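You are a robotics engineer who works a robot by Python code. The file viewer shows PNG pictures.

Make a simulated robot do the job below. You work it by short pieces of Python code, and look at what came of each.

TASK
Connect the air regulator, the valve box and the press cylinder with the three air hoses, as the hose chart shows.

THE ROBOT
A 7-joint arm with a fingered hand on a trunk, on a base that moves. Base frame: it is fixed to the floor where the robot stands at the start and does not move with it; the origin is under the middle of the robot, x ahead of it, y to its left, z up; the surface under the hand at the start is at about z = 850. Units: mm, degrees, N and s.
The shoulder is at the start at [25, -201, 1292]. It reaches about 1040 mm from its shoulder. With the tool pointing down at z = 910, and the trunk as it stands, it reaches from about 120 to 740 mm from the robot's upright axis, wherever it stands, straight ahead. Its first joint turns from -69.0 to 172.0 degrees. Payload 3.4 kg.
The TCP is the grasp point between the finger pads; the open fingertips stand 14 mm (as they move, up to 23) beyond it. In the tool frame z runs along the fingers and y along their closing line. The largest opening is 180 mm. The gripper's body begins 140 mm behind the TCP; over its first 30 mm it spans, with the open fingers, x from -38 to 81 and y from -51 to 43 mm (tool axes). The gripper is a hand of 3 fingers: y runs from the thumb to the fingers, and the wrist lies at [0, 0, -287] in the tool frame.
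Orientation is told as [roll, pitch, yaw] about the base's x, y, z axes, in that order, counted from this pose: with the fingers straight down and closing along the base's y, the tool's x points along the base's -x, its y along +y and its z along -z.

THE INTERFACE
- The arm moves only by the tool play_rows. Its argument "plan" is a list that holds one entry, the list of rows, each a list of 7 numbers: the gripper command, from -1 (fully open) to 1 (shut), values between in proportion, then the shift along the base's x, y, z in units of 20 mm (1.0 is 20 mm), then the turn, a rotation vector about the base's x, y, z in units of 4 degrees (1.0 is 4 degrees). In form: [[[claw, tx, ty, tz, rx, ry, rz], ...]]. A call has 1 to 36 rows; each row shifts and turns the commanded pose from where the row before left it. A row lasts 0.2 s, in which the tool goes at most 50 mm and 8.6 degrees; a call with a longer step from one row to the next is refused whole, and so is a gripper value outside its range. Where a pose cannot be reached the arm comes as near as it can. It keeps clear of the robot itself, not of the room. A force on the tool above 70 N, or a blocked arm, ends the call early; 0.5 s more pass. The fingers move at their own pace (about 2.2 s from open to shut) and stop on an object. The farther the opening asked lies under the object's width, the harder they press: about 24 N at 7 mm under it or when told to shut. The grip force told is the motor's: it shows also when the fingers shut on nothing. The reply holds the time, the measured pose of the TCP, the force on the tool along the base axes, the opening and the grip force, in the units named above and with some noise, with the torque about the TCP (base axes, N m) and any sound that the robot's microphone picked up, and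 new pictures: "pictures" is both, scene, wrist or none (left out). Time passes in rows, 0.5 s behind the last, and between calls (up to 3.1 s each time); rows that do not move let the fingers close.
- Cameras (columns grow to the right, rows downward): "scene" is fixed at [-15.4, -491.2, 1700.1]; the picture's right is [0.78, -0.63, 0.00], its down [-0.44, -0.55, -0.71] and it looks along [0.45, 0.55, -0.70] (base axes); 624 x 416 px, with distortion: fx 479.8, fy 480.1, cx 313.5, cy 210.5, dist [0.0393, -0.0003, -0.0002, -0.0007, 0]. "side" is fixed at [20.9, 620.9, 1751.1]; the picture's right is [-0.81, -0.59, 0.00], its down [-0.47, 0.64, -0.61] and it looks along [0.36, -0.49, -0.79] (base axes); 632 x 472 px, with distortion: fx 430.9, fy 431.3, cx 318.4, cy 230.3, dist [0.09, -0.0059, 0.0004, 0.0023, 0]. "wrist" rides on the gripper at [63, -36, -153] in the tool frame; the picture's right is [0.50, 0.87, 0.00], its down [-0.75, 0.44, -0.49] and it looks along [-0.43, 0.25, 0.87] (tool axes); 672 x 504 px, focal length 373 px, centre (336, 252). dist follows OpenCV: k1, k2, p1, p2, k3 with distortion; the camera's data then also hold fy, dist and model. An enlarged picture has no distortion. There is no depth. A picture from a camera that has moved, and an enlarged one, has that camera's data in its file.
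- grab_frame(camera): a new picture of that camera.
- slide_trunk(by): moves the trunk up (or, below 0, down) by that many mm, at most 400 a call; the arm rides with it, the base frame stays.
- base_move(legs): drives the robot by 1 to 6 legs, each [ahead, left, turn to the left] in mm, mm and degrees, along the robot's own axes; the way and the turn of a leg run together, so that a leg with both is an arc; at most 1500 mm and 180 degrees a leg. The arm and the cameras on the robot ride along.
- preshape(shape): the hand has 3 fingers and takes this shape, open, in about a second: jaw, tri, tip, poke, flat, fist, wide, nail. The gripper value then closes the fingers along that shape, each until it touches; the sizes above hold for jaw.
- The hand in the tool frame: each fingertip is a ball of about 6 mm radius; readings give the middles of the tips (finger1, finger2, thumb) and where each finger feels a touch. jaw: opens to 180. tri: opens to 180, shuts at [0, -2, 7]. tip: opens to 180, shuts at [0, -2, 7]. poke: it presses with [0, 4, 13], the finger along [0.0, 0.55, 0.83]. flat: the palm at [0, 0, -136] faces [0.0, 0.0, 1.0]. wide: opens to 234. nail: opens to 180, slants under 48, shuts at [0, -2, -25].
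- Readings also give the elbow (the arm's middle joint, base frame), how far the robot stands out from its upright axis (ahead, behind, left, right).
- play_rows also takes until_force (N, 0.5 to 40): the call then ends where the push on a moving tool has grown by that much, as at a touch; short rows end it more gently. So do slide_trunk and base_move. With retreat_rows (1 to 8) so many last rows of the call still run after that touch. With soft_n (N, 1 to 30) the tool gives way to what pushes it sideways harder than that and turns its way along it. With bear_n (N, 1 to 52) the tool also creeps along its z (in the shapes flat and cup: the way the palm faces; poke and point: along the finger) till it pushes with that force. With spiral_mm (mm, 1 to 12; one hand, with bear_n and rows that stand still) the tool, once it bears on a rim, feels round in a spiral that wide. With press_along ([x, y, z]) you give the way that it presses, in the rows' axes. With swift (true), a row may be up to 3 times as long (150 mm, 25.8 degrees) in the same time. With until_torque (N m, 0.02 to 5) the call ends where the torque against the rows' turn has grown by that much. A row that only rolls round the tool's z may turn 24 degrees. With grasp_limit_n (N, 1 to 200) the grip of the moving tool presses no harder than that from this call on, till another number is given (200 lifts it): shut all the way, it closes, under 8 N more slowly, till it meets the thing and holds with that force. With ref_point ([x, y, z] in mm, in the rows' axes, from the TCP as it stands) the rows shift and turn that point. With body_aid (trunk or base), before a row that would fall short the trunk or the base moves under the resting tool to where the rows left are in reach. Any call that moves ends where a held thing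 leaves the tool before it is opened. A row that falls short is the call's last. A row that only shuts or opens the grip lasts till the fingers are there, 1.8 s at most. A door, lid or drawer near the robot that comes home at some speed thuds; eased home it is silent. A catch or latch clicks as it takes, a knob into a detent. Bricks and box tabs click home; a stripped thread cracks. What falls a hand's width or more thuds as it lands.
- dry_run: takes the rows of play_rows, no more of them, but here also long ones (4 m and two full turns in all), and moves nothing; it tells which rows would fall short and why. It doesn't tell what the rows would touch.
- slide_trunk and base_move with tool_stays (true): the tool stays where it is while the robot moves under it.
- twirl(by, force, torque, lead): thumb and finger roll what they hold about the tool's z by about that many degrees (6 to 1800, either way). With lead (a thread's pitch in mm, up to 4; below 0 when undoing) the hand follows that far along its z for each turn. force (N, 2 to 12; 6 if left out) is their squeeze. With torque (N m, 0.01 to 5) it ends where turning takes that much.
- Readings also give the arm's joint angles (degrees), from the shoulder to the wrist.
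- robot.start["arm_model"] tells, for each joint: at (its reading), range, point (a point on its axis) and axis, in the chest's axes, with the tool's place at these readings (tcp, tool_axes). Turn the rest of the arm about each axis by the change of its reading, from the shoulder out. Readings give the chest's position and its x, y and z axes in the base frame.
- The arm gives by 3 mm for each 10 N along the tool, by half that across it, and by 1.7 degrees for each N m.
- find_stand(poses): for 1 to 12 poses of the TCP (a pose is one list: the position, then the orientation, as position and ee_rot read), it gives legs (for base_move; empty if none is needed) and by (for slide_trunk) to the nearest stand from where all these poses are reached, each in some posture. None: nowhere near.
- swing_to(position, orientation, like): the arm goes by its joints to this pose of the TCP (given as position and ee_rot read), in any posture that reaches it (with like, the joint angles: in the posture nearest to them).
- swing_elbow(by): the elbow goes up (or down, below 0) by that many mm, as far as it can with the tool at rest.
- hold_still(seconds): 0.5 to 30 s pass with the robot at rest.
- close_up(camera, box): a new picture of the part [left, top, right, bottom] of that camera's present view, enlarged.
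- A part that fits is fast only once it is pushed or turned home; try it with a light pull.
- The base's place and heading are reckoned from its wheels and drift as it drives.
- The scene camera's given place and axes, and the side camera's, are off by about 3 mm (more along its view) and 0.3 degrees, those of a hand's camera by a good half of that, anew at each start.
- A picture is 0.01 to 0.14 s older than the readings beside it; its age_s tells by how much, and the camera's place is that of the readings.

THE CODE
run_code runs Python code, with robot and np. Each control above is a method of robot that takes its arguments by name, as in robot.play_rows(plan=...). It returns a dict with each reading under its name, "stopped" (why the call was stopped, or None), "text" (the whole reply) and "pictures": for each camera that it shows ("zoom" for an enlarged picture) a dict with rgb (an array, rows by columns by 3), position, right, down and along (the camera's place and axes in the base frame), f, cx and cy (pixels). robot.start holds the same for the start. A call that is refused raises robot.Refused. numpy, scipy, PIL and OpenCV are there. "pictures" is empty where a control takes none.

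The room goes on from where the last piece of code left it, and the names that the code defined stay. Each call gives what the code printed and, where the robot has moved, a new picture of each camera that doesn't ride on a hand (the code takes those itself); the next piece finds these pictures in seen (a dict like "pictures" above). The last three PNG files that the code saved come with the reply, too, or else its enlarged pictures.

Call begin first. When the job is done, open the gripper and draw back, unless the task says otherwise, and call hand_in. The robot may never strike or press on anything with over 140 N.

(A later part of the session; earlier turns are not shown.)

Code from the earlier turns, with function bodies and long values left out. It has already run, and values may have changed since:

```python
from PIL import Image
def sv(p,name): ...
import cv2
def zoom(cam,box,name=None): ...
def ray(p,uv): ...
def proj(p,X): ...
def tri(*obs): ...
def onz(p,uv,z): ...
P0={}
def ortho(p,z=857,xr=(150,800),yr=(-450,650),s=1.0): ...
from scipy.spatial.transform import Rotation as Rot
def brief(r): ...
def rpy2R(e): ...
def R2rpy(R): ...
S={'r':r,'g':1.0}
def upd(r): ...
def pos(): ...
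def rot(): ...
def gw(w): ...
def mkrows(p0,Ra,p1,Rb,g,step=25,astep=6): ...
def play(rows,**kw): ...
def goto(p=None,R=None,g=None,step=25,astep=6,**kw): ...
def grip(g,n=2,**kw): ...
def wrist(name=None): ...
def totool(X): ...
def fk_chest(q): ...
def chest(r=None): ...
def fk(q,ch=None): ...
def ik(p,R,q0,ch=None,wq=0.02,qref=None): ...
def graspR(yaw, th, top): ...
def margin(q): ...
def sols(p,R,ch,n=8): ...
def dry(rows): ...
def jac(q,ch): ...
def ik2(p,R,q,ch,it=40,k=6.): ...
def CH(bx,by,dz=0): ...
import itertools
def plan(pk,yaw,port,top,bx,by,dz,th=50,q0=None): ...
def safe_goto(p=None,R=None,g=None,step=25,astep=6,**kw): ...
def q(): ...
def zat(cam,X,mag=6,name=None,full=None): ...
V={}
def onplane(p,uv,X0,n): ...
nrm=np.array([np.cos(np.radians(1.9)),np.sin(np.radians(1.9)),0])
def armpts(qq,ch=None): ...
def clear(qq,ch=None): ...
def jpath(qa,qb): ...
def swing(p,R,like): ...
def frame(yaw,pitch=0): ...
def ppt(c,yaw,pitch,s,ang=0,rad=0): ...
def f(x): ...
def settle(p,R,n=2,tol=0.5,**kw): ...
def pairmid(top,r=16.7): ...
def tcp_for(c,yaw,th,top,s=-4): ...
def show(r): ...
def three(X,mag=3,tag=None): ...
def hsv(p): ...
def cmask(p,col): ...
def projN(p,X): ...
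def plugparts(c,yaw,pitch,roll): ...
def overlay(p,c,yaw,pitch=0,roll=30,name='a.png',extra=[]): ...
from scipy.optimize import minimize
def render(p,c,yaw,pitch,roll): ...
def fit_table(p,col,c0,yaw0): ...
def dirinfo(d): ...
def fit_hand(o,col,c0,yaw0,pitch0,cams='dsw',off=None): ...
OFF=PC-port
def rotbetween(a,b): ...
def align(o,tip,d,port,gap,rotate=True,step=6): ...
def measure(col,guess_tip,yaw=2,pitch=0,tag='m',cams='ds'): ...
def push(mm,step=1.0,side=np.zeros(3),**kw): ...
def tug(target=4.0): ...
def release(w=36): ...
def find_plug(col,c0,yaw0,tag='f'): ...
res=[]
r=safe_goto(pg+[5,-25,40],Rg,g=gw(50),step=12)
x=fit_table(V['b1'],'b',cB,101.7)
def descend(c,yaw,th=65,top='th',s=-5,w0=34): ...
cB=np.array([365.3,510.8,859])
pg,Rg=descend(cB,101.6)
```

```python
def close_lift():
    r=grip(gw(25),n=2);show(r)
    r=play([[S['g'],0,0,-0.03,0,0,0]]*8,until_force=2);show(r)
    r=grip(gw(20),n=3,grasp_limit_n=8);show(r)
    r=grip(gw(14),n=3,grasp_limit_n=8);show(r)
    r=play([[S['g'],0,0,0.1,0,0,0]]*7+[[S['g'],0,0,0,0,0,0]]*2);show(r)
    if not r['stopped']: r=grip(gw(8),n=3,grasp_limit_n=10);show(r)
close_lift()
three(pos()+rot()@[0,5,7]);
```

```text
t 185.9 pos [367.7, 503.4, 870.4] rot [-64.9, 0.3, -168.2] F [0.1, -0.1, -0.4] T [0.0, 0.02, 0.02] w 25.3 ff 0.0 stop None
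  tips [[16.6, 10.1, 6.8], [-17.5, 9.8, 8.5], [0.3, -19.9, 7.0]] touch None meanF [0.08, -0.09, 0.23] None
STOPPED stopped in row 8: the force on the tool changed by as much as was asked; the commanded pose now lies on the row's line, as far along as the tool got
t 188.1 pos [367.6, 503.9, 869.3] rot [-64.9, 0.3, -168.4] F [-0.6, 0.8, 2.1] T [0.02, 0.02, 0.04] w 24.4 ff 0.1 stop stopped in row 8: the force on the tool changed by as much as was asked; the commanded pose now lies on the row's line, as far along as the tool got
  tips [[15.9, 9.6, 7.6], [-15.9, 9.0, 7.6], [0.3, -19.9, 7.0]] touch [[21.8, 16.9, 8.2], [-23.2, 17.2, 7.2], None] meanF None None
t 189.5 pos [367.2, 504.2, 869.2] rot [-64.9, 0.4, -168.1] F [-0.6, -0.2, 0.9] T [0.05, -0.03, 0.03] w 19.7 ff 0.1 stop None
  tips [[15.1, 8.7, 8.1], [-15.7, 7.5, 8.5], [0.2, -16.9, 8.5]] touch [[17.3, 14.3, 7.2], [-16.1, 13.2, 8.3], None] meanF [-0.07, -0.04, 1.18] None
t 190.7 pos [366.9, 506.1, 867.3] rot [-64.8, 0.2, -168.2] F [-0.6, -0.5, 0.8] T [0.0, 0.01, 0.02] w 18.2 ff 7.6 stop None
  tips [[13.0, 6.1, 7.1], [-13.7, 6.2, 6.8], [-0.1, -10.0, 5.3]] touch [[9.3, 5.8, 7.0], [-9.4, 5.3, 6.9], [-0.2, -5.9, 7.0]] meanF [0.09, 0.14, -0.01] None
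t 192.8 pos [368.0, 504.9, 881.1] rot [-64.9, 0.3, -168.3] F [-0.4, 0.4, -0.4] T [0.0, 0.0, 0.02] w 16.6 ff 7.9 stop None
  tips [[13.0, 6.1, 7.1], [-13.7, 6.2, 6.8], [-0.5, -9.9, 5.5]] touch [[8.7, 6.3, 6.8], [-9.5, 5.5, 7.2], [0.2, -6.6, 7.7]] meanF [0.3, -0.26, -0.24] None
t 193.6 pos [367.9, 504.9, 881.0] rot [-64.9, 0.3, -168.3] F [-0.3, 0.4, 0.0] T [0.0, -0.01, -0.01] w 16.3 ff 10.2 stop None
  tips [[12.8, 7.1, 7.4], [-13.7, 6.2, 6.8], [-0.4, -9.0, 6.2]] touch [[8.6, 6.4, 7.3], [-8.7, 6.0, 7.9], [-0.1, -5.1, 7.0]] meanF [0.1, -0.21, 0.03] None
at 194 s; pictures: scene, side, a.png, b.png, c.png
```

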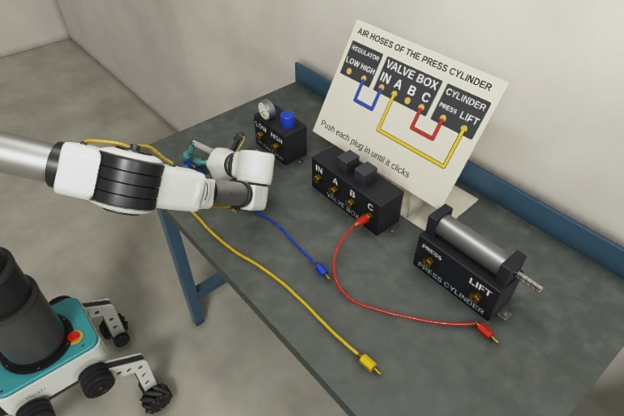

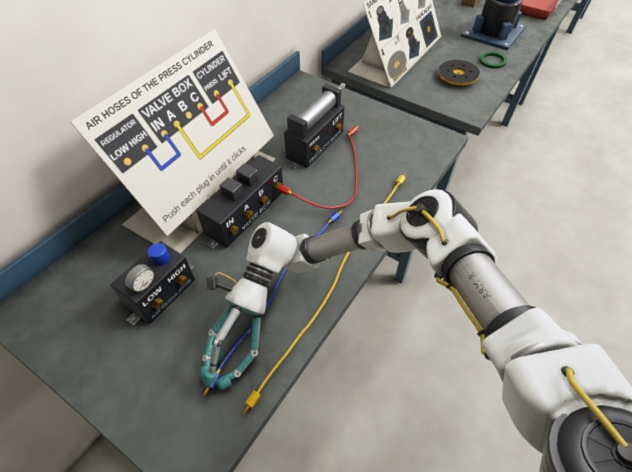

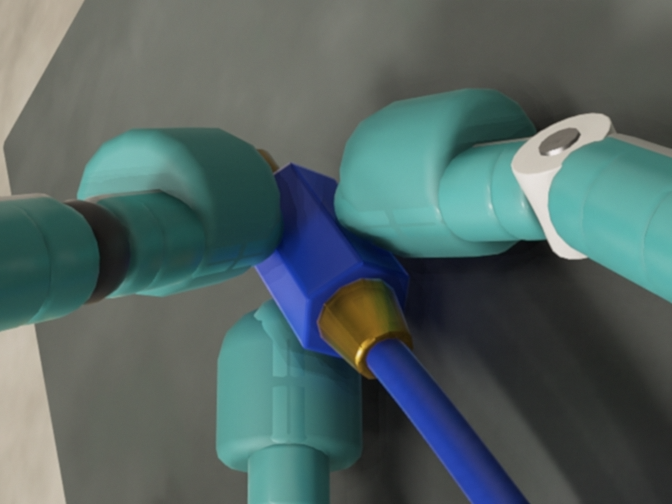

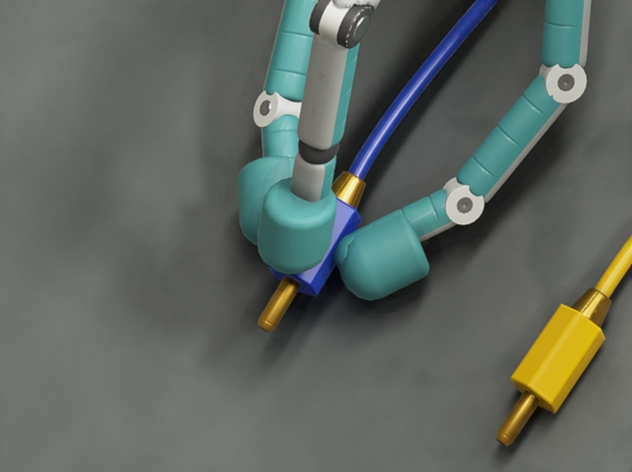

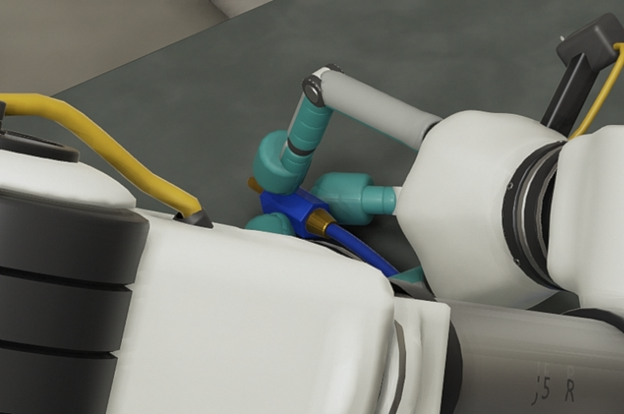

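```python
r=safe_goto(pos()+[0,10,50],step=10);show(r)
r=safe_goto([420,520,935],graspR(2,65,'th'),step=10,astep=4);show(r);print(q(),r['elbow'],clear(q()))
Image.fromarray(ortho(robot.grab_frame(camera='scene')['pictures']['scene'])).save('a.png')
```

```text
t 195.3 pos [367.7, 513.5, 930.2] rot [-64.8, 0.4, -168.3] F [0.5, 0.4, -0.6] T [0.03, 0.01, 0.02] w 17.3 ff 10.1 stop None
  tips [[12.8, 7.1, 7.4], [-13.7, 7.3, 7.3], [0.5, -9.3, 5.1]] touch [[8.8, 7.3, 7.1], [-9.5, 6.3, 7.2], [0.0, -5.0, 6.9]] meanF None None
t 201.0 pos [420.0, 523.0, 935.4] rot [-65.1, -0.6, 92.1] F [0.4, 0.0, -0.4] T [-0.01, -0.02, 0.03] w 16.5 ff 9.8 stop None
  tips [[12.8, 7.1, 7.4], [-13.0, 6.4, 6.0], [-0.4, -9.3, 6.0]] touch [[10.2, 7.1, 7.1], [-8.7, 7.4, 6.4], [0.7, -5.0, 8.1]] meanF None None
[  22.1   35.3  -62.9  120.9  -25.8  -71.  -107.1] [-20.6, 211.4, 983.9] 79.37220092344762
at 202 s; pictures: scene, side, a.png
```

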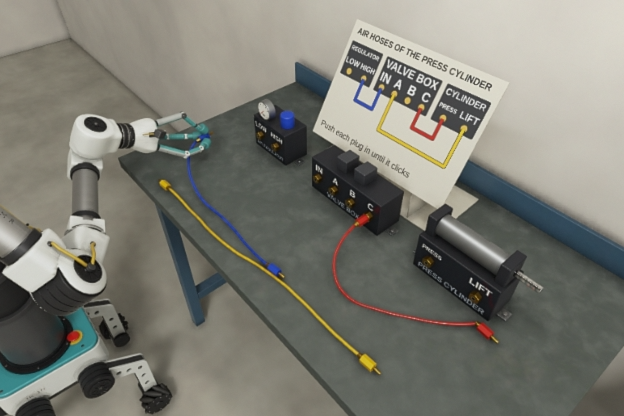

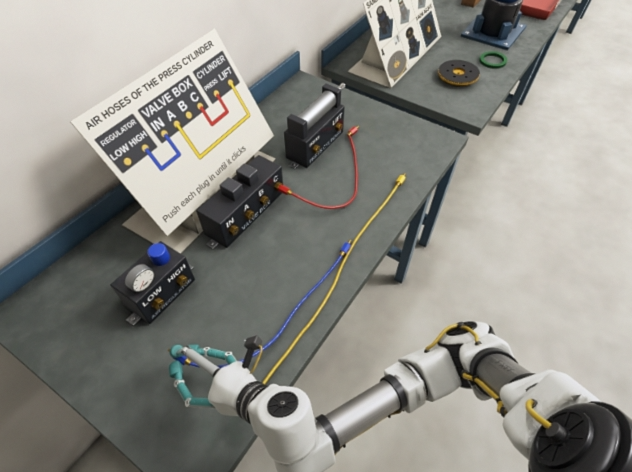

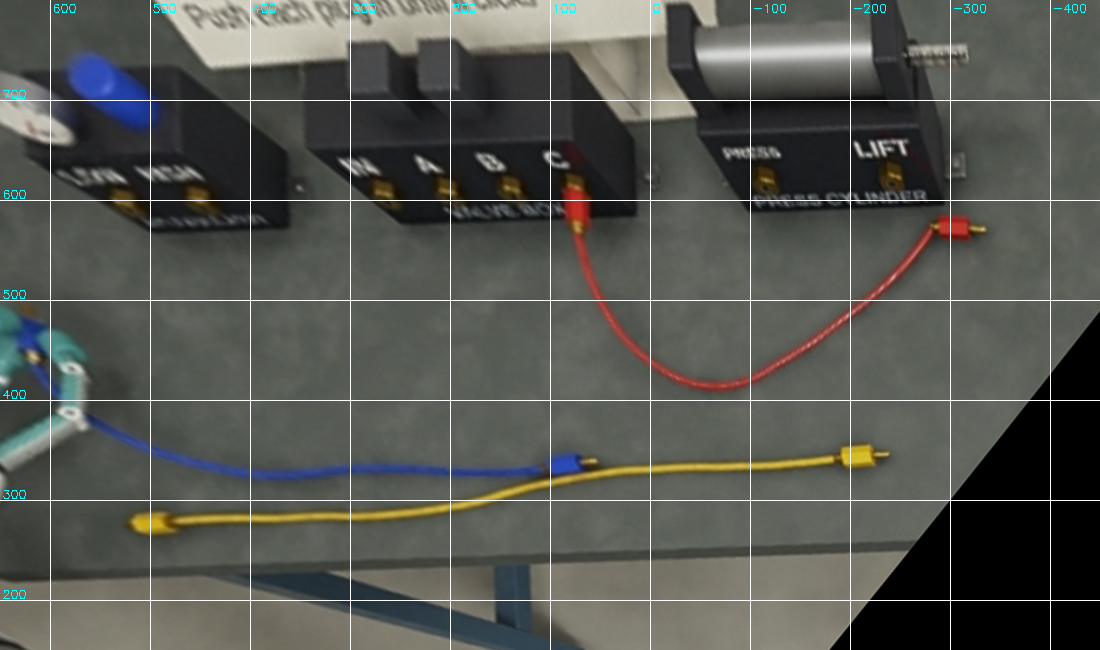

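```python
r=safe_goto([485,480,925],step=8);
r=safe_goto([492,395,915],graspR(1,65.5,'th'),step=8);show(r);print(q(),r['elbow'],clear(q()))
o=three(P0['HIGH']-[25,0,0],mag=2.5,tag='i2');
```

```text
t 211.2 pos [491.2, 393.8, 914.4] rot [-65.5, 0.2, 91.2] F [0.3, 0.0, 0.4] T [0.02, 0.01, 0.03] w 16.0 ff 10.8 stop None
  tips [[12.8, 7.1, 7.4], [-12.8, 7.4, 7.4], [-0.4, -9.3, 6.0]] touch [[9.2, 7.4, 6.9], [-9.3, 6.6, 7.0], [-0.1, -3.7, 7.4]] meanF None None
[  23.2   47.5  -55.7  111.1  -18.8  -52.3 -102.8] [-34.0, 143.2, 1038.5] 56.80135232211376
at 211 s; pictures: scene, side, a.png, b.png, c.png
```

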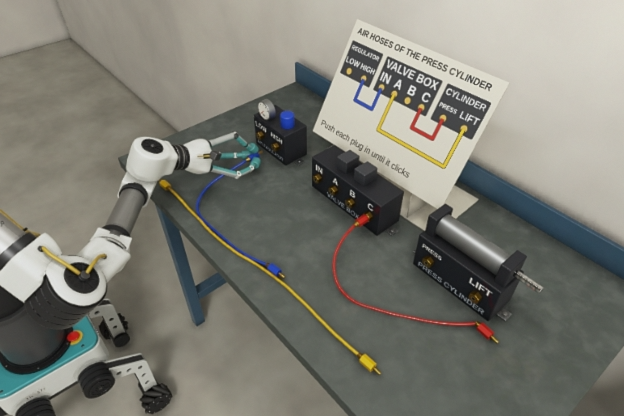

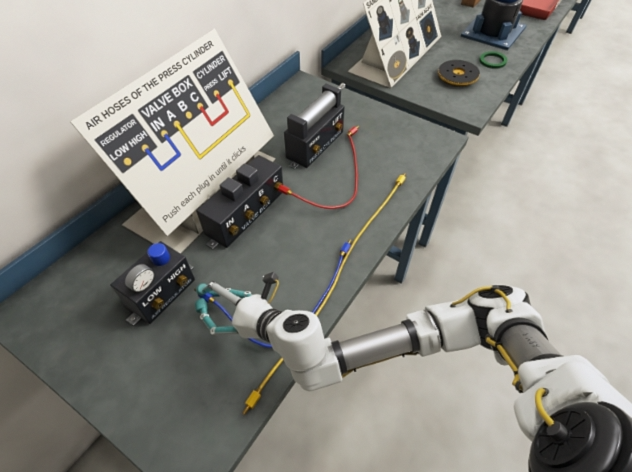

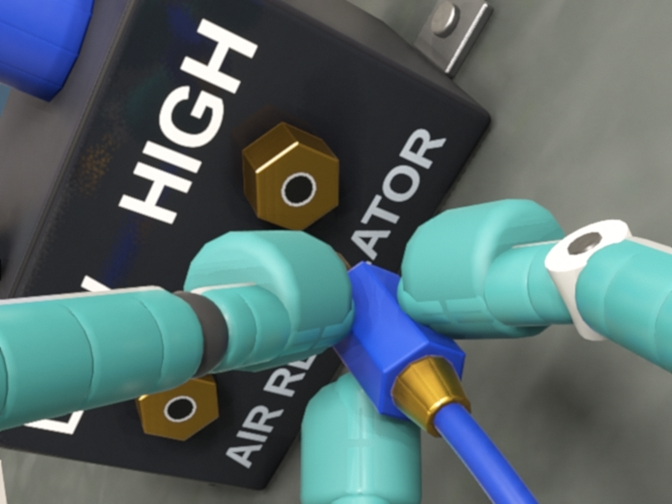

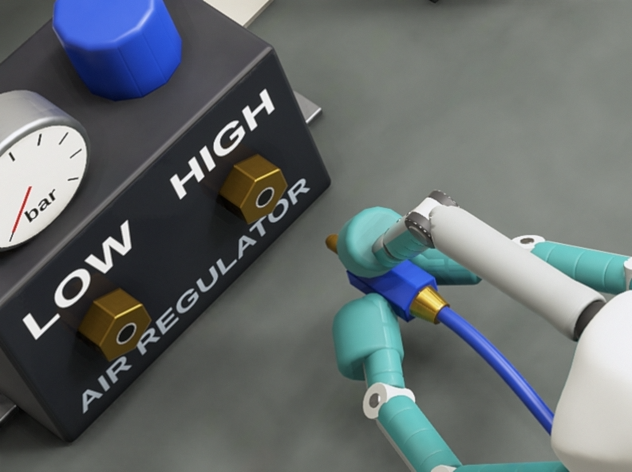

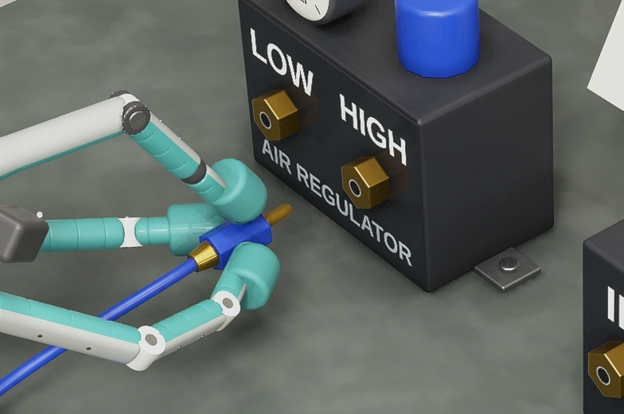

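```python
SH={'d':np.zeros(3),'s':np.zeros(3)}
def tie(o,uvd,uvs):
    X,e=tri((o['d'],uvd),(o['s'],uvs))
    for k,uv in [('d',uvd),('s',uvs)]:
        oo,dd=ray(o[k],uv);v=X-oo;SH[k]=v-dd*(v@dd)
    print('port',X,e);return X
def shifted(o):
    o2=dict(o)
    for k in 'ds': o2[k]=dict(o[k]);o2[k]['position']=o[k]['position']+SH[k]
    return o2
def fit_show(o,col,guess_tip,yaw=2,pitch=0):
    o=shifted(o)
    x=fit_hand(o,col,np.array(guess_tip)-30*frame(yaw,pitch)[0],yaw,pitch,cams='ds')
    d=frame(x[3],x[4])[0];tip=x[:3]+30*d
    overlay(o['d'],x[:3],x[3],x[4],x[5],'b.png');overlay(o['s'],x[:3],x[3],x[4],x[5],'c.png')
    print('fit',x,'tip',tip);return tip,d
def measure(col,guess_tip,yaw=2,pitch=0,tag='m'):
    o=three(np.array(guess_tip)-10*nrm,mag=3,tag=tag);tip,d=fit_show(o,col,guess_tip,yaw,pitch);return o,tip,d
port=tie(o,(265,198),(355,187));o2=shifted(o)
tip,e2=tri((o2['d'],(329,239)),(o2['s'],(288,208)));end,e3=tri((o2['d'],(441,314)),(o2['s'],(193,263)));print(tip,e2,end,e3,dirinfo(tip-end))
t2,d2=fit_show(o,'b',tip,dirinfo(tip-end)[2],dirinfo(tip-end)[4])
print('tip rel TCP',t2-o['p'])
```

```text
port [561.34 396.37 902.07] [1.23 1.23]
[524.75 396.18 908.17] [0.45 0.45] [470.99 393.1  905.17] [0.27 0.27] (np.float64(53.9), 'yaw', np.float64(3.3), 'pitch', np.float64(3.2))
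fit [494.34 394.08 906.75   3.22   2.88  33.67] tip [524.25 395.76 908.26]
tip rel TCP [33.05  1.96 -6.14]
at 211 s; pictures: b.png, c.png
```

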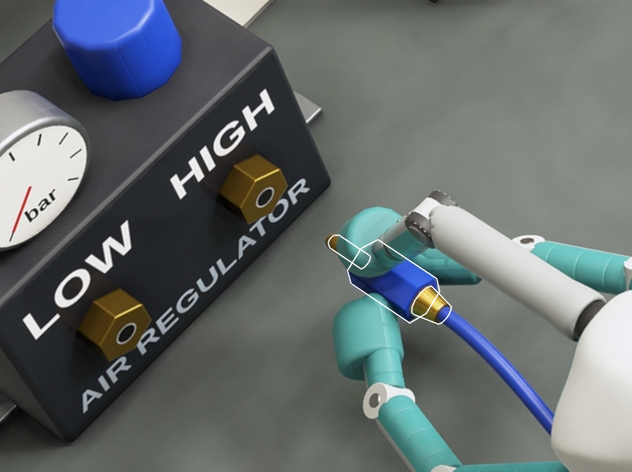

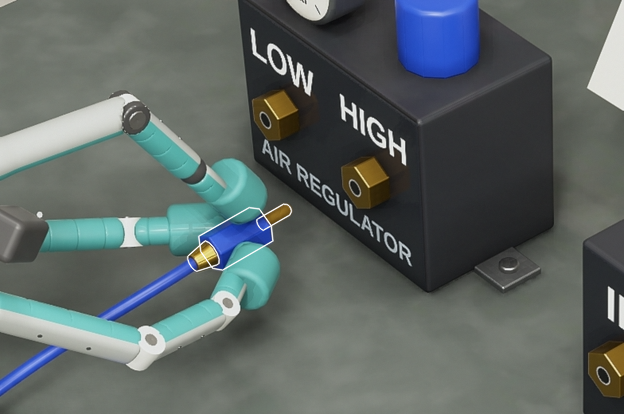

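```python
r=align(o,(tip+t2)/2,frame(3.25,3.0)[0],port,8);show(r)
o,tip,d=measure('b',port-8*nrm);print('port-tip',port-tip)
```

```text
t 213.8 pos [521.3, 394.9, 910.1] rot [-62.6, 0.1, 89.8] F [-0.4, 0.0, -0.4] T [0.01, 0.02, 0.03] w 15.9 ff 9.9 stop None
  tips [[12.8, 7.1, 7.4], [-12.8, 7.4, 7.4], [-0.4, -9.3, 6.0]] touch [[9.1, 6.8, 6.1], [-9.3, 7.1, 7.0], [-0.6, -5.1, 7.9]] meanF None None
fit [523.17 394.09 903.06   1.46   0.3   34.45] tip [553.16 394.86 903.22]
port-tip [ 8.18  1.51 -1.14]
at 214 s; pictures: scene, side, a.png, b.png, c.png
```

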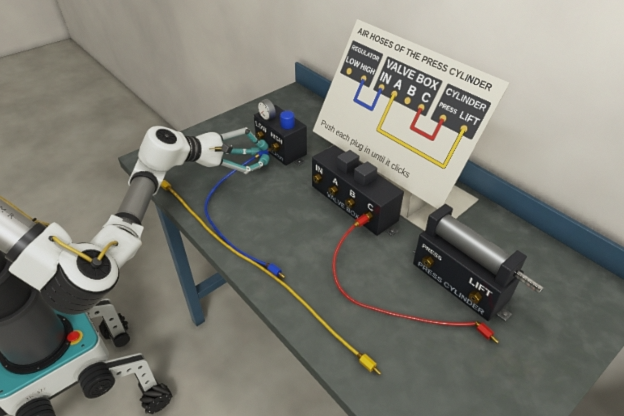

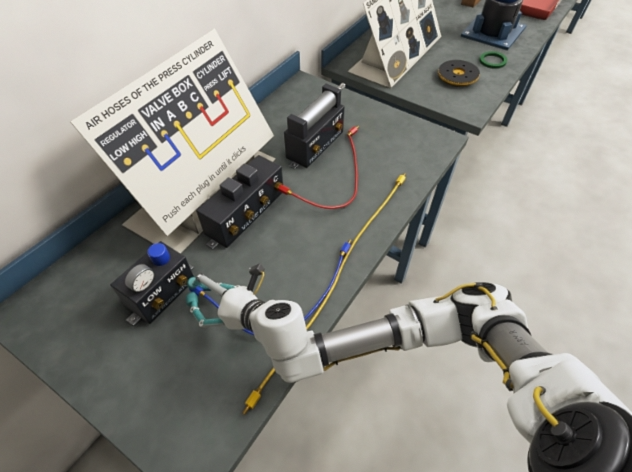

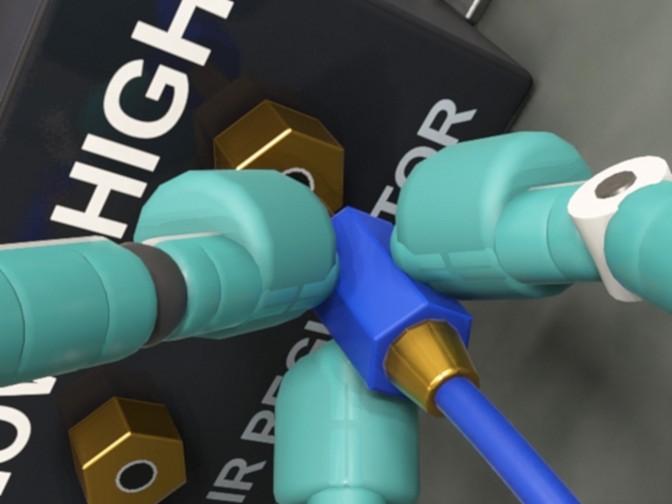

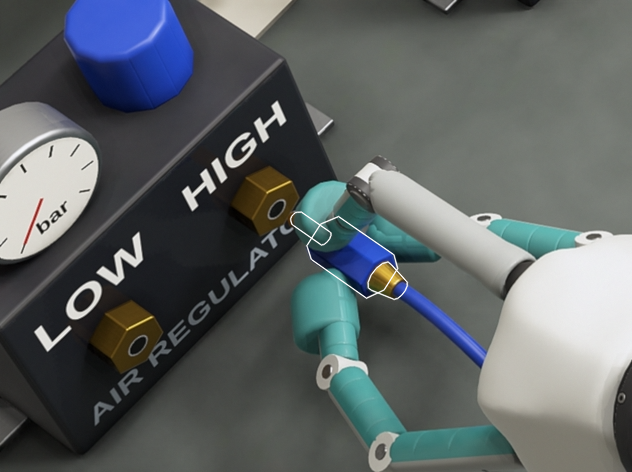

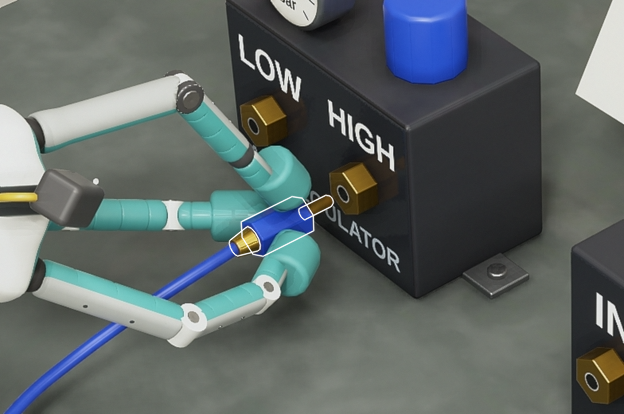

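```python
def lateral(v): return v-nrm*(v@nrm)
p_pre=pos();gap=(port-tip)@nrm
r=push(4,side=lateral(port-tip),until_force=4);r=grip(S['g']);print(pos()-p_pre)
r=push(10,until_force=4);print('depth',(pos()-p_pre)@nrm-gap,pos()-p_pre)
three(port-12*nrm);
```

```text
t 215.0 pos [523.8, 396.8, 910.0] rot [-62.6, 0.1, 89.8] F [-0.2, 1.0, -0.4] T [0.0, -0.02, 0.02] w 15.9 ff 10.2 stop None
  tips [[12.8, 7.1, 7.4], [-12.8, 7.4, 7.4], [-0.4, -9.3, 6.0]] touch [[8.4, 7.1, 6.4], [-9.2, 7.6, 6.6], [0.1, -3.8, 8.2]] meanF None None
[]
[2.6 2.  0. ]
t 218.0 pos [533.3, 397.5, 910.0] rot [-62.6, 0.1, 89.7] F [-2.3, -0.2, 0.2] T [0.0, 0.0, -0.03] w 15.9 ff 9.3 stop None
  tips [[12.8, 7.1, 7.4], [-12.8, 7.4, 7.4], [-0.4, -9.3, 6.0]] touch [[9.2, 7.0, 7.3], [-8.1, 6.4, 7.7], [-0.2, -4.5, 7.4]] meanF None None
[]
depth 3.851757432757756 [12.   2.6 -0.1]
at 218 s; pictures: scene, side, a.png, b.png, c.png
```

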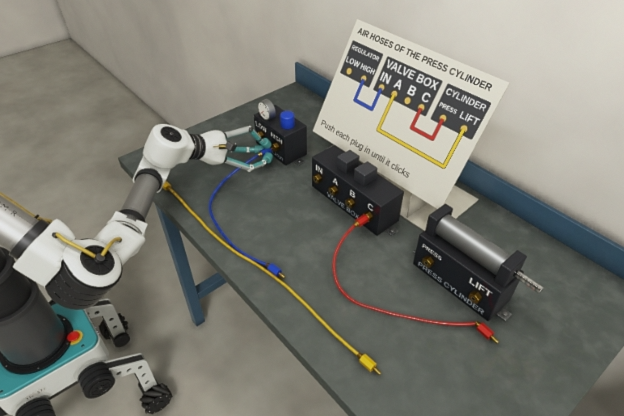

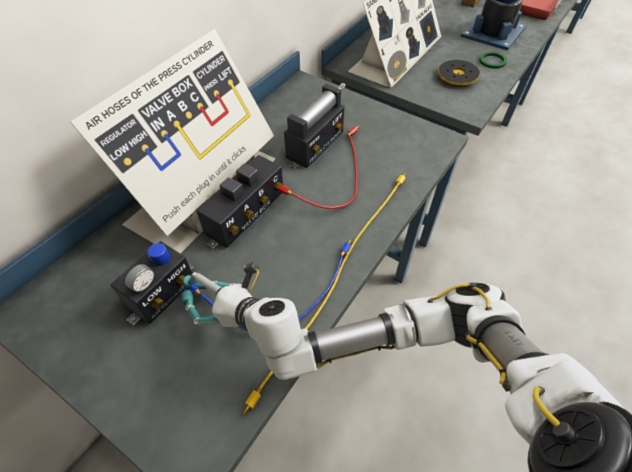

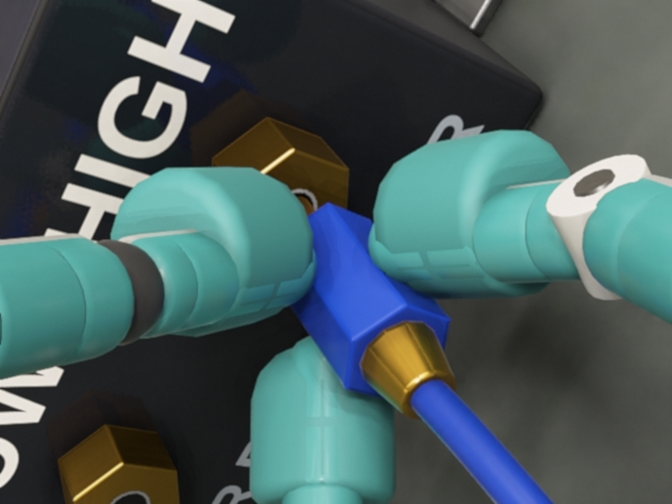

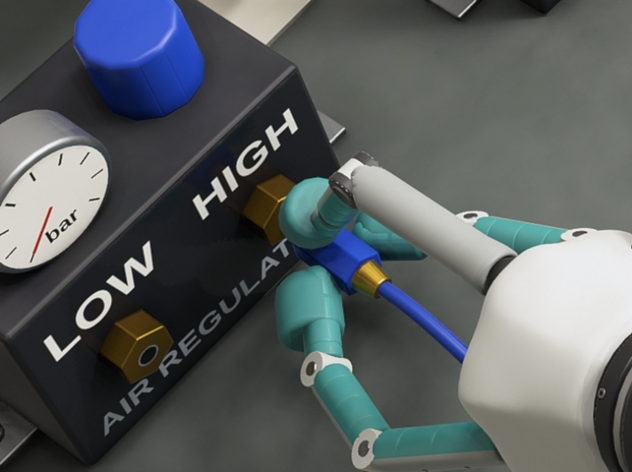

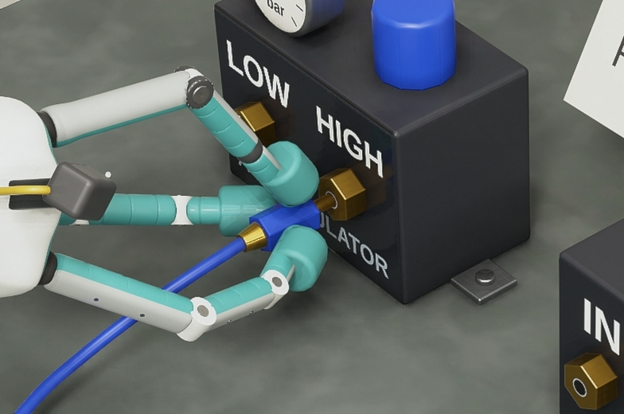

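```python
def home(first=11):
    r=grip(S['g'],n=1,grasp_limit_n=16)
    r=push(first,until_force=12);print('depth',(pos()-p_pre)@nrm-gap)
    ok=bool(r.get('heard'))
    for i in range(7):
        if ok or r['wrist_force'][0]<-21: break
        r=push(2.5,step=0.7,until_force=10);print('depth',(pos()-p_pre)@nrm-gap);ok=bool(r.get('heard'))
    return ok
ok=home()
if ok: r=push(1.5,step=0.7,until_force=6);print('depth',(pos()-p_pre)@nrm-gap)
three(port-12*nrm);
```

```text
t 221.2 pos [542.0, 395.1, 910.8] rot [-62.6, 0.1, 89.7] F [-8.1, -0.2, -0.2] T [-0.02, 0.03, 0.0] w 16.6 ff 15.8 stop None
  tips [[13.4, 6.5, 6.1], [-11.0, 8.0, 5.7], [0.7, -7.6, 4.8]] touch [[10.5, 7.6, 6.0], [-9.8, 7.7, 6.2], [0.2, -2.3, 6.8]] meanF None None
[]
depth 12.46740188331863
t 222.6 pos [544.1, 395.4, 910.3] rot [-62.6, 0.0, 89.7] F [-12.6, -0.9, 2.2] T [-0.02, 0.11, 0.0] w 16.5 ff 16.7 stop None
  tips [[12.6, 7.6, 5.8], [-11.0, 8.0, 5.7], [0.3, -6.0, 5.2]] touch [[9.5, 8.3, 6.5], [-9.1, 7.9, 5.6], [-0.1, -1.3, 7.0]] meanF None None
[]
depth 14.576193890312897
t 223.8 pos [545.3, 397.1, 910.6] rot [-62.3, 0.1, 89.6] F [-13.8, -2.4, 1.3] T [-0.05, 0.11, -0.02] w 16.3 ff 16.5 stop None
  tips [[12.6, 7.6, 5.8], [-11.0, 8.0, 5.7], [0.3, -6.0, 5.2]] touch [[10.0, 8.2, 5.3], [-9.2, 7.8, 6.1], [0.1, -2.1, 6.6]] meanF None None
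[]
depth 15.831897952703432
t 225.1 pos [548.0, 396.7, 910.4] rot [-62.6, 0.0, 89.7] F [-11.9, -2.0, 3.3] T [-0.03, 0.09, 0.0] w 16.3 ff 16.6 stop None
  tips [[12.6, 7.6, 5.8], [-11.0, 8.0, 5.7], [-0.5, -7.6, 5.0]] touch [[10.7, 8.1, 6.6], [-9.2, 8.3, 5.7], [-0.6, -3.4, 6.9]] meanF None None
['heard: snap']
depth 18.517151464390814
t 225.9 pos [548.2, 396.6, 910.5] rot [-62.6, 0.0, 89.8] F [-13.0, -1.7, 2.3] T [-0.05, 0.1, 0.02] w 16.3 ff 16.0 stop None
  tips [[12.6, 7.6, 5.8], [-11.0, 8.0, 5.7], [-0.3, -5.4, 4.9]] touch [[9.3, 8.2, 5.6], [-9.1, 8.1, 5.8], [1.0, -4.1, 7.5]] meanF None None
[]
depth 18.713725989740357
at 226 s; pictures: scene, side, a.png, b.png, c.png
```

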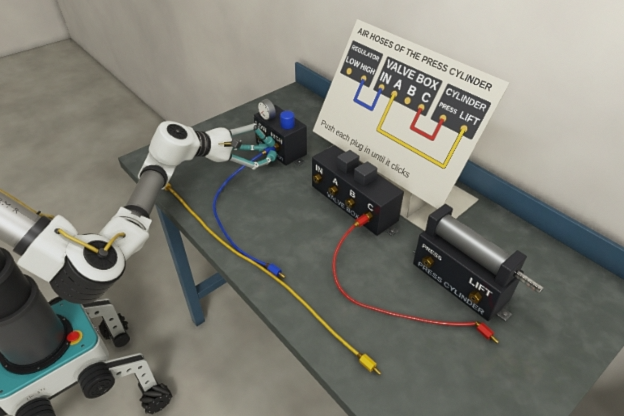

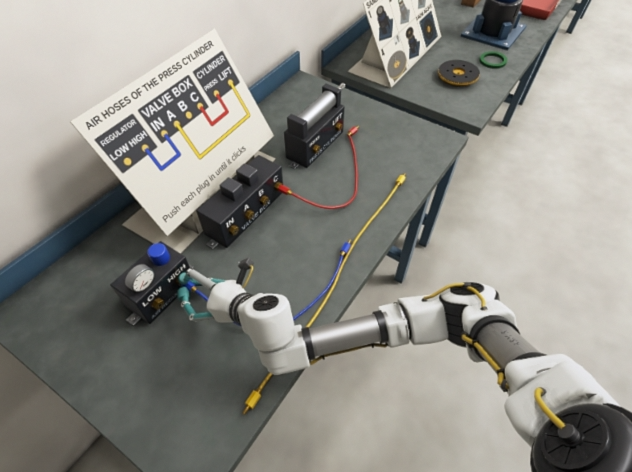

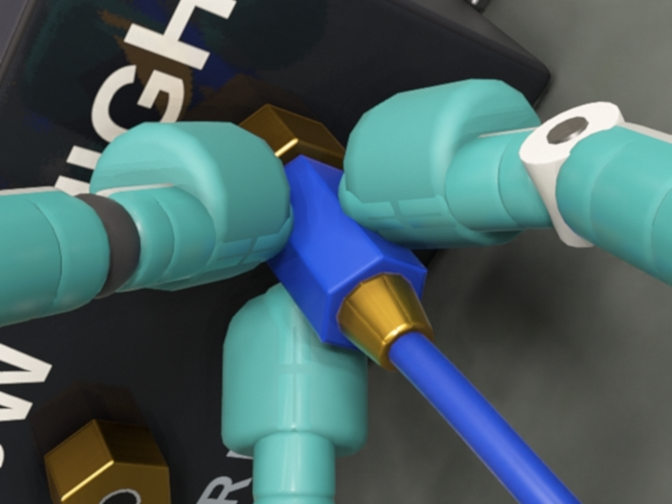

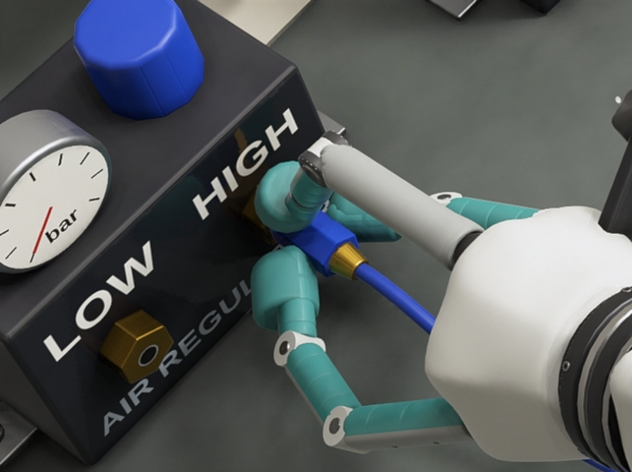

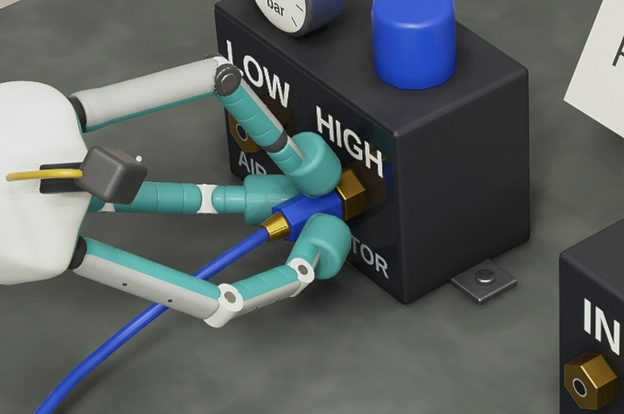

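```python
tug();release()
zat('side',port-12*nrm,name='b.png');zat('scene',port-12*nrm,name='c.png')
Image.fromarray(ortho(robot.grab_frame(camera='scene')['pictures']['scene'])).save('a.png')
```

```text
moved -4.0 pos [547.5, 396.6, 910.4] F [-7.08, -1.07, 1.4] None
 moved -3.9 pos [547.2, 395.6, 910.2] F [0.75, 0.82, 0.4] None
 moved -1.1 pos [547.1, 395.4, 909.9] F [2.31, 1.5, 0.45] None
 moved -0.8 pos [546.0, 394.7, 909.3] F [4.62, 1.23, 0.64] None
t 232.9 pos [546.2, 393.7, 908.3] rot [-62.6, 0.0, 89.8] F [0.3, 0.4, -0.1] T [0.05, -0.02, -0.01] w 34.9 ff 0.1 stop None
  tips [[20.8, 12.3, 7.2], [-21.9, 11.4, 8.3], [0.7, -24.3, 6.9]] touch None meanF [0.72, 0.58, 0.43] None
t 235.0 pos [521.8, 395.5, 940.0] rot [-62.6, 0.0, 89.8] F [0.7, -0.1, -0.2] T [-0.05, 0.02, 0.02] w 34.9 ff 0.0 stop None
  tips [[20.8, 12.3, 7.2], [-21.9, 11.4, 8.3], [0.7, -24.3, 6.9]] touch None meanF None None
t 236.7 pos [470.4, 394.5, 1011.2] rot [-62.7, 0.0, 89.8] F [0.1, -0.4, -0.7] T [0.01, -0.01, -0.01] w 34.9 ff 0.0 stop None
  tips [[20.8, 12.3, 7.2], [-21.9, 11.4, 8.3], [0.7, -24.3, 6.9]] touch None meanF None None
at 237 s; pictures: scene, side, b.png, c.png, a.png
```

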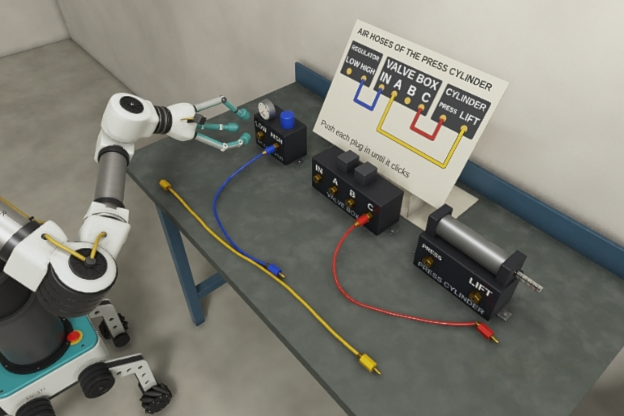

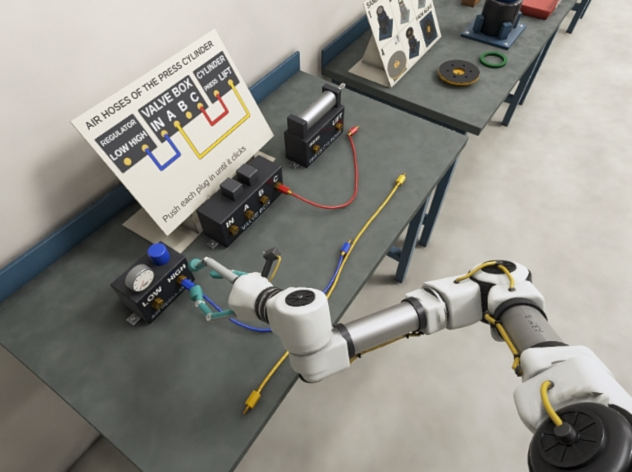

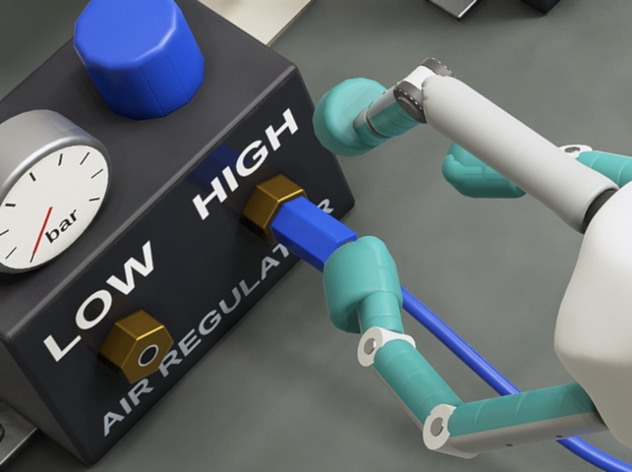

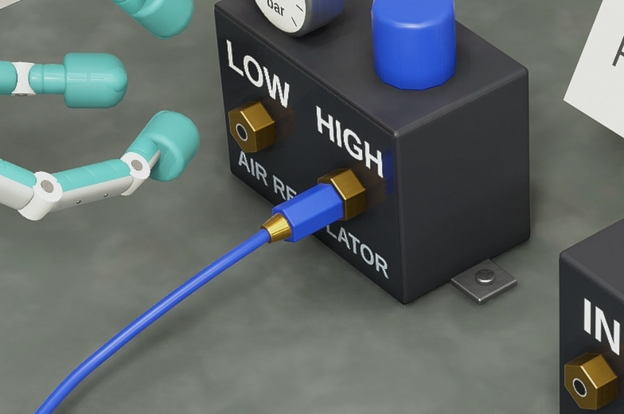

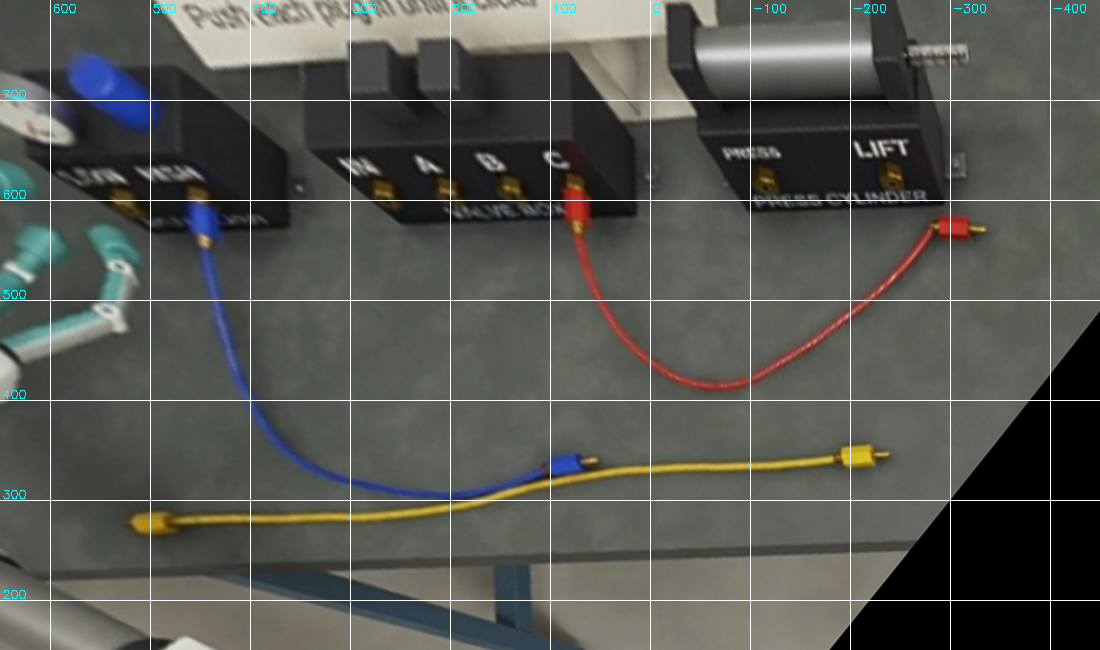

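```python
def find_plug(col,c0,yaw0):
    o={'d':zat('side',c0,mag=6),'s':zat('scene',c0,mag=6)}
    for k,n in [('d','b.png'),('s','c.png')]: sv(o[k],n)
    return o
o=find_plug('b',[335,85,861],-85)
def ypose(yaw,roll=0):  # top-down, rolled about the tool's x
    return rpy2R([0,0,yaw])@Rot.from_euler('x',roll,degrees=True).as_matrix()
print(dry(mkrows(pos(),rot(),[340,85,960],ypose(-85),S['g'])))
for p_,R_ in [([340,85,870],ypose(-85)),([480,170,870],ypose(-10))]:
    qq,e,pts=ik2(np.array(p_),R_,q(),chest(),it=80);print(qq,e,pts[3])
    for s_ in sols(np.array(p_),R_,chest()): print('  ',s_.round(0),margin(s_).round(0))
```

```text
every row is in reach
fingertips at the last pose, as now bent (base frame): [[353.0, 109.0, 953.0], [357.0, 67.0, 952.0], [319.0, 85.0, 953.0]]
[  28.74   55.56  -20.13   91.47   59.7  -101.43    7.36] 1.1459512208745903e-07 [ -23.26  101.75 1102.75]
   [  48.   67.  -47.   70. -105.   87.  172.] 0.0
   [-59. 120.  25.  93. 107. -52.  13.] 7.0
   [ 30.  58. -24.  92.  63. -99.   9.] 16.0
   [100.  -1. 121.  93.  81.  59.  87.] 22.0
   [ 102.   68. -130.   70.  -75.   64.  172.] 0.0
[ 62.86  44.42 -59.69  66.55  68.18 -90.7  -63.68] 1.4548771561521044e-07 [ 112.03  162.53 1164.83]
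   [  53.   36.  -35.   64.   49. -101.  -71.] 14.0
   [ 91.  -5. 113.  67.  81.  69.  39.] 18.0
   [ 76.  45. -81.  42. -96.  81.  96.] 34.0
at 237 s; pictures: scene, side, b.png, c.png
```

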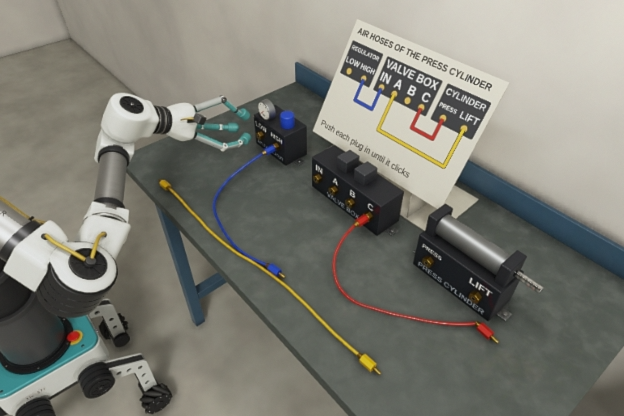

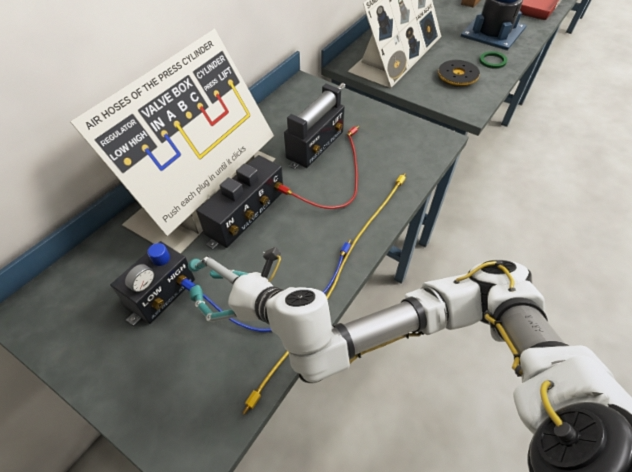

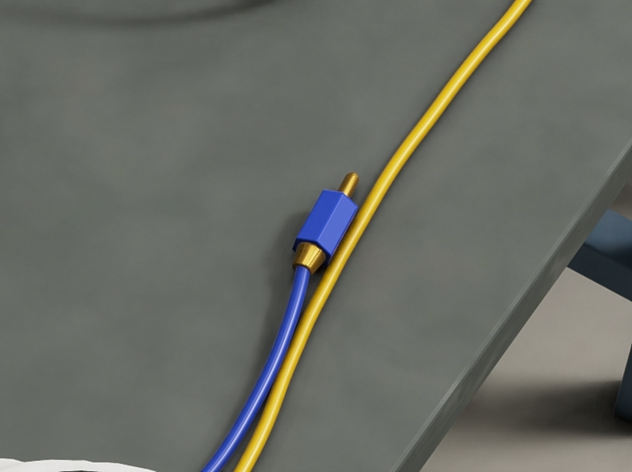

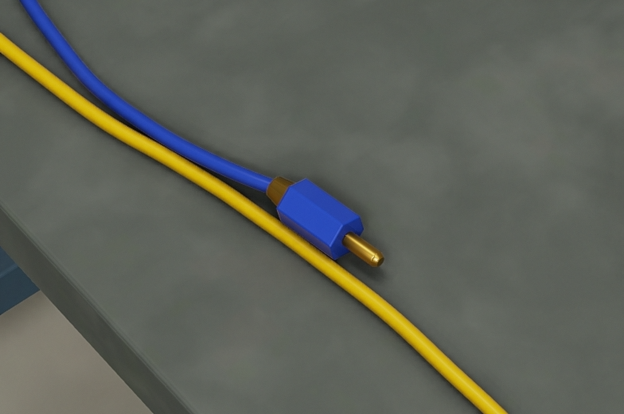

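```python
tip,_=tri((o['d'],(353,177)),(o['s'],(378,260)));end,_=tri((o['d'],(304,267)),(o['s'],(272,187)));print(tip,end,dirinfo(tip-end))
r=safe_goto([400,220,1010],ypose(20));print(q(),clear(q()))
r=safe_goto([338,85,930],ypose(-82),g=gw(50));show(r);print(q(),clear(q()))
cg=end+(tip-end)*24/54
V['b2']=zat('wrist',cg,mag=2.5,name='b.png')
pp=V['b2'];im=pp['rgb'].copy()
# fit with the blue body alone, since the yellow hose touches it
def fit_body(p,col,c0,yaw0):
    M=cmask(p,col).astype(np.float32);Tm=cv2.dilate(cmask(p,'t').astype(np.uint8),np.ones((5,5)))>0
    Wt=np.where(Tm,0,2*M-1).astype(np.float32)
    D=cv2.distanceTransform(M.astype(np.uint8),cv2.DIST_L2,5);v,u=np.unravel_index(D.argmax(),D.shape);c=onz(p,(u,v),859)
    def cost(x):
        b,pi,co=render(p,[x[0],x[1],859],x[2],0,x[3]);return -float((b*Wt).sum())/255
    best=None
    for ro in [0,30]:
        x0=np.array([c[0],c[1],yaw0,ro]);s=minimize(cost,x0,method='Nelder-Mead',options=dict(initial_simplex=np.vstack([x0,x0+np.diag([2,2,6,12])]),xatol=0.05,fatol=1,maxfev=400))
        if best is None or s.fun<best.fun:best=s
    return best.x
x=fit_body(pp,'b',cg,-82);print(x,cg);overlay(pp,[x[0],x[1],859],x[2],0,x[3])
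```

```text
[339.76  49.98 860.56] [329.11 101.79 862.21] (np.float64(52.9), 'yaw', np.float64(-78.4), 'pitch', np.float64(-1.8))
[  66.5   56.3  -54.3   98.9   78.6 -106.6  -73.5] 162.09679060592347
t 244.1 pos [337.6, 84.1, 929.8] rot [-0.1, -0.1, -81.8] F [-0.4, -0.3, 0.6] T [-0.01, -0.04, 0.01] w 48.8 ff 0.0 stop None
  tips [[27.2, 15.6, 6.6], [-26.5, 14.7, 8.0], [0.5, -31.2, 7.0]] touch None meanF None None
[ 50.5  71.1 -48.9  97.6  77.9 -93.7  13. ] 145.9735989242829
[338.28  75.17 -79.32 -15.7 ] [333.84  78.76 861.47]
at 244 s; pictures: scene, side, b.png, a.png
```

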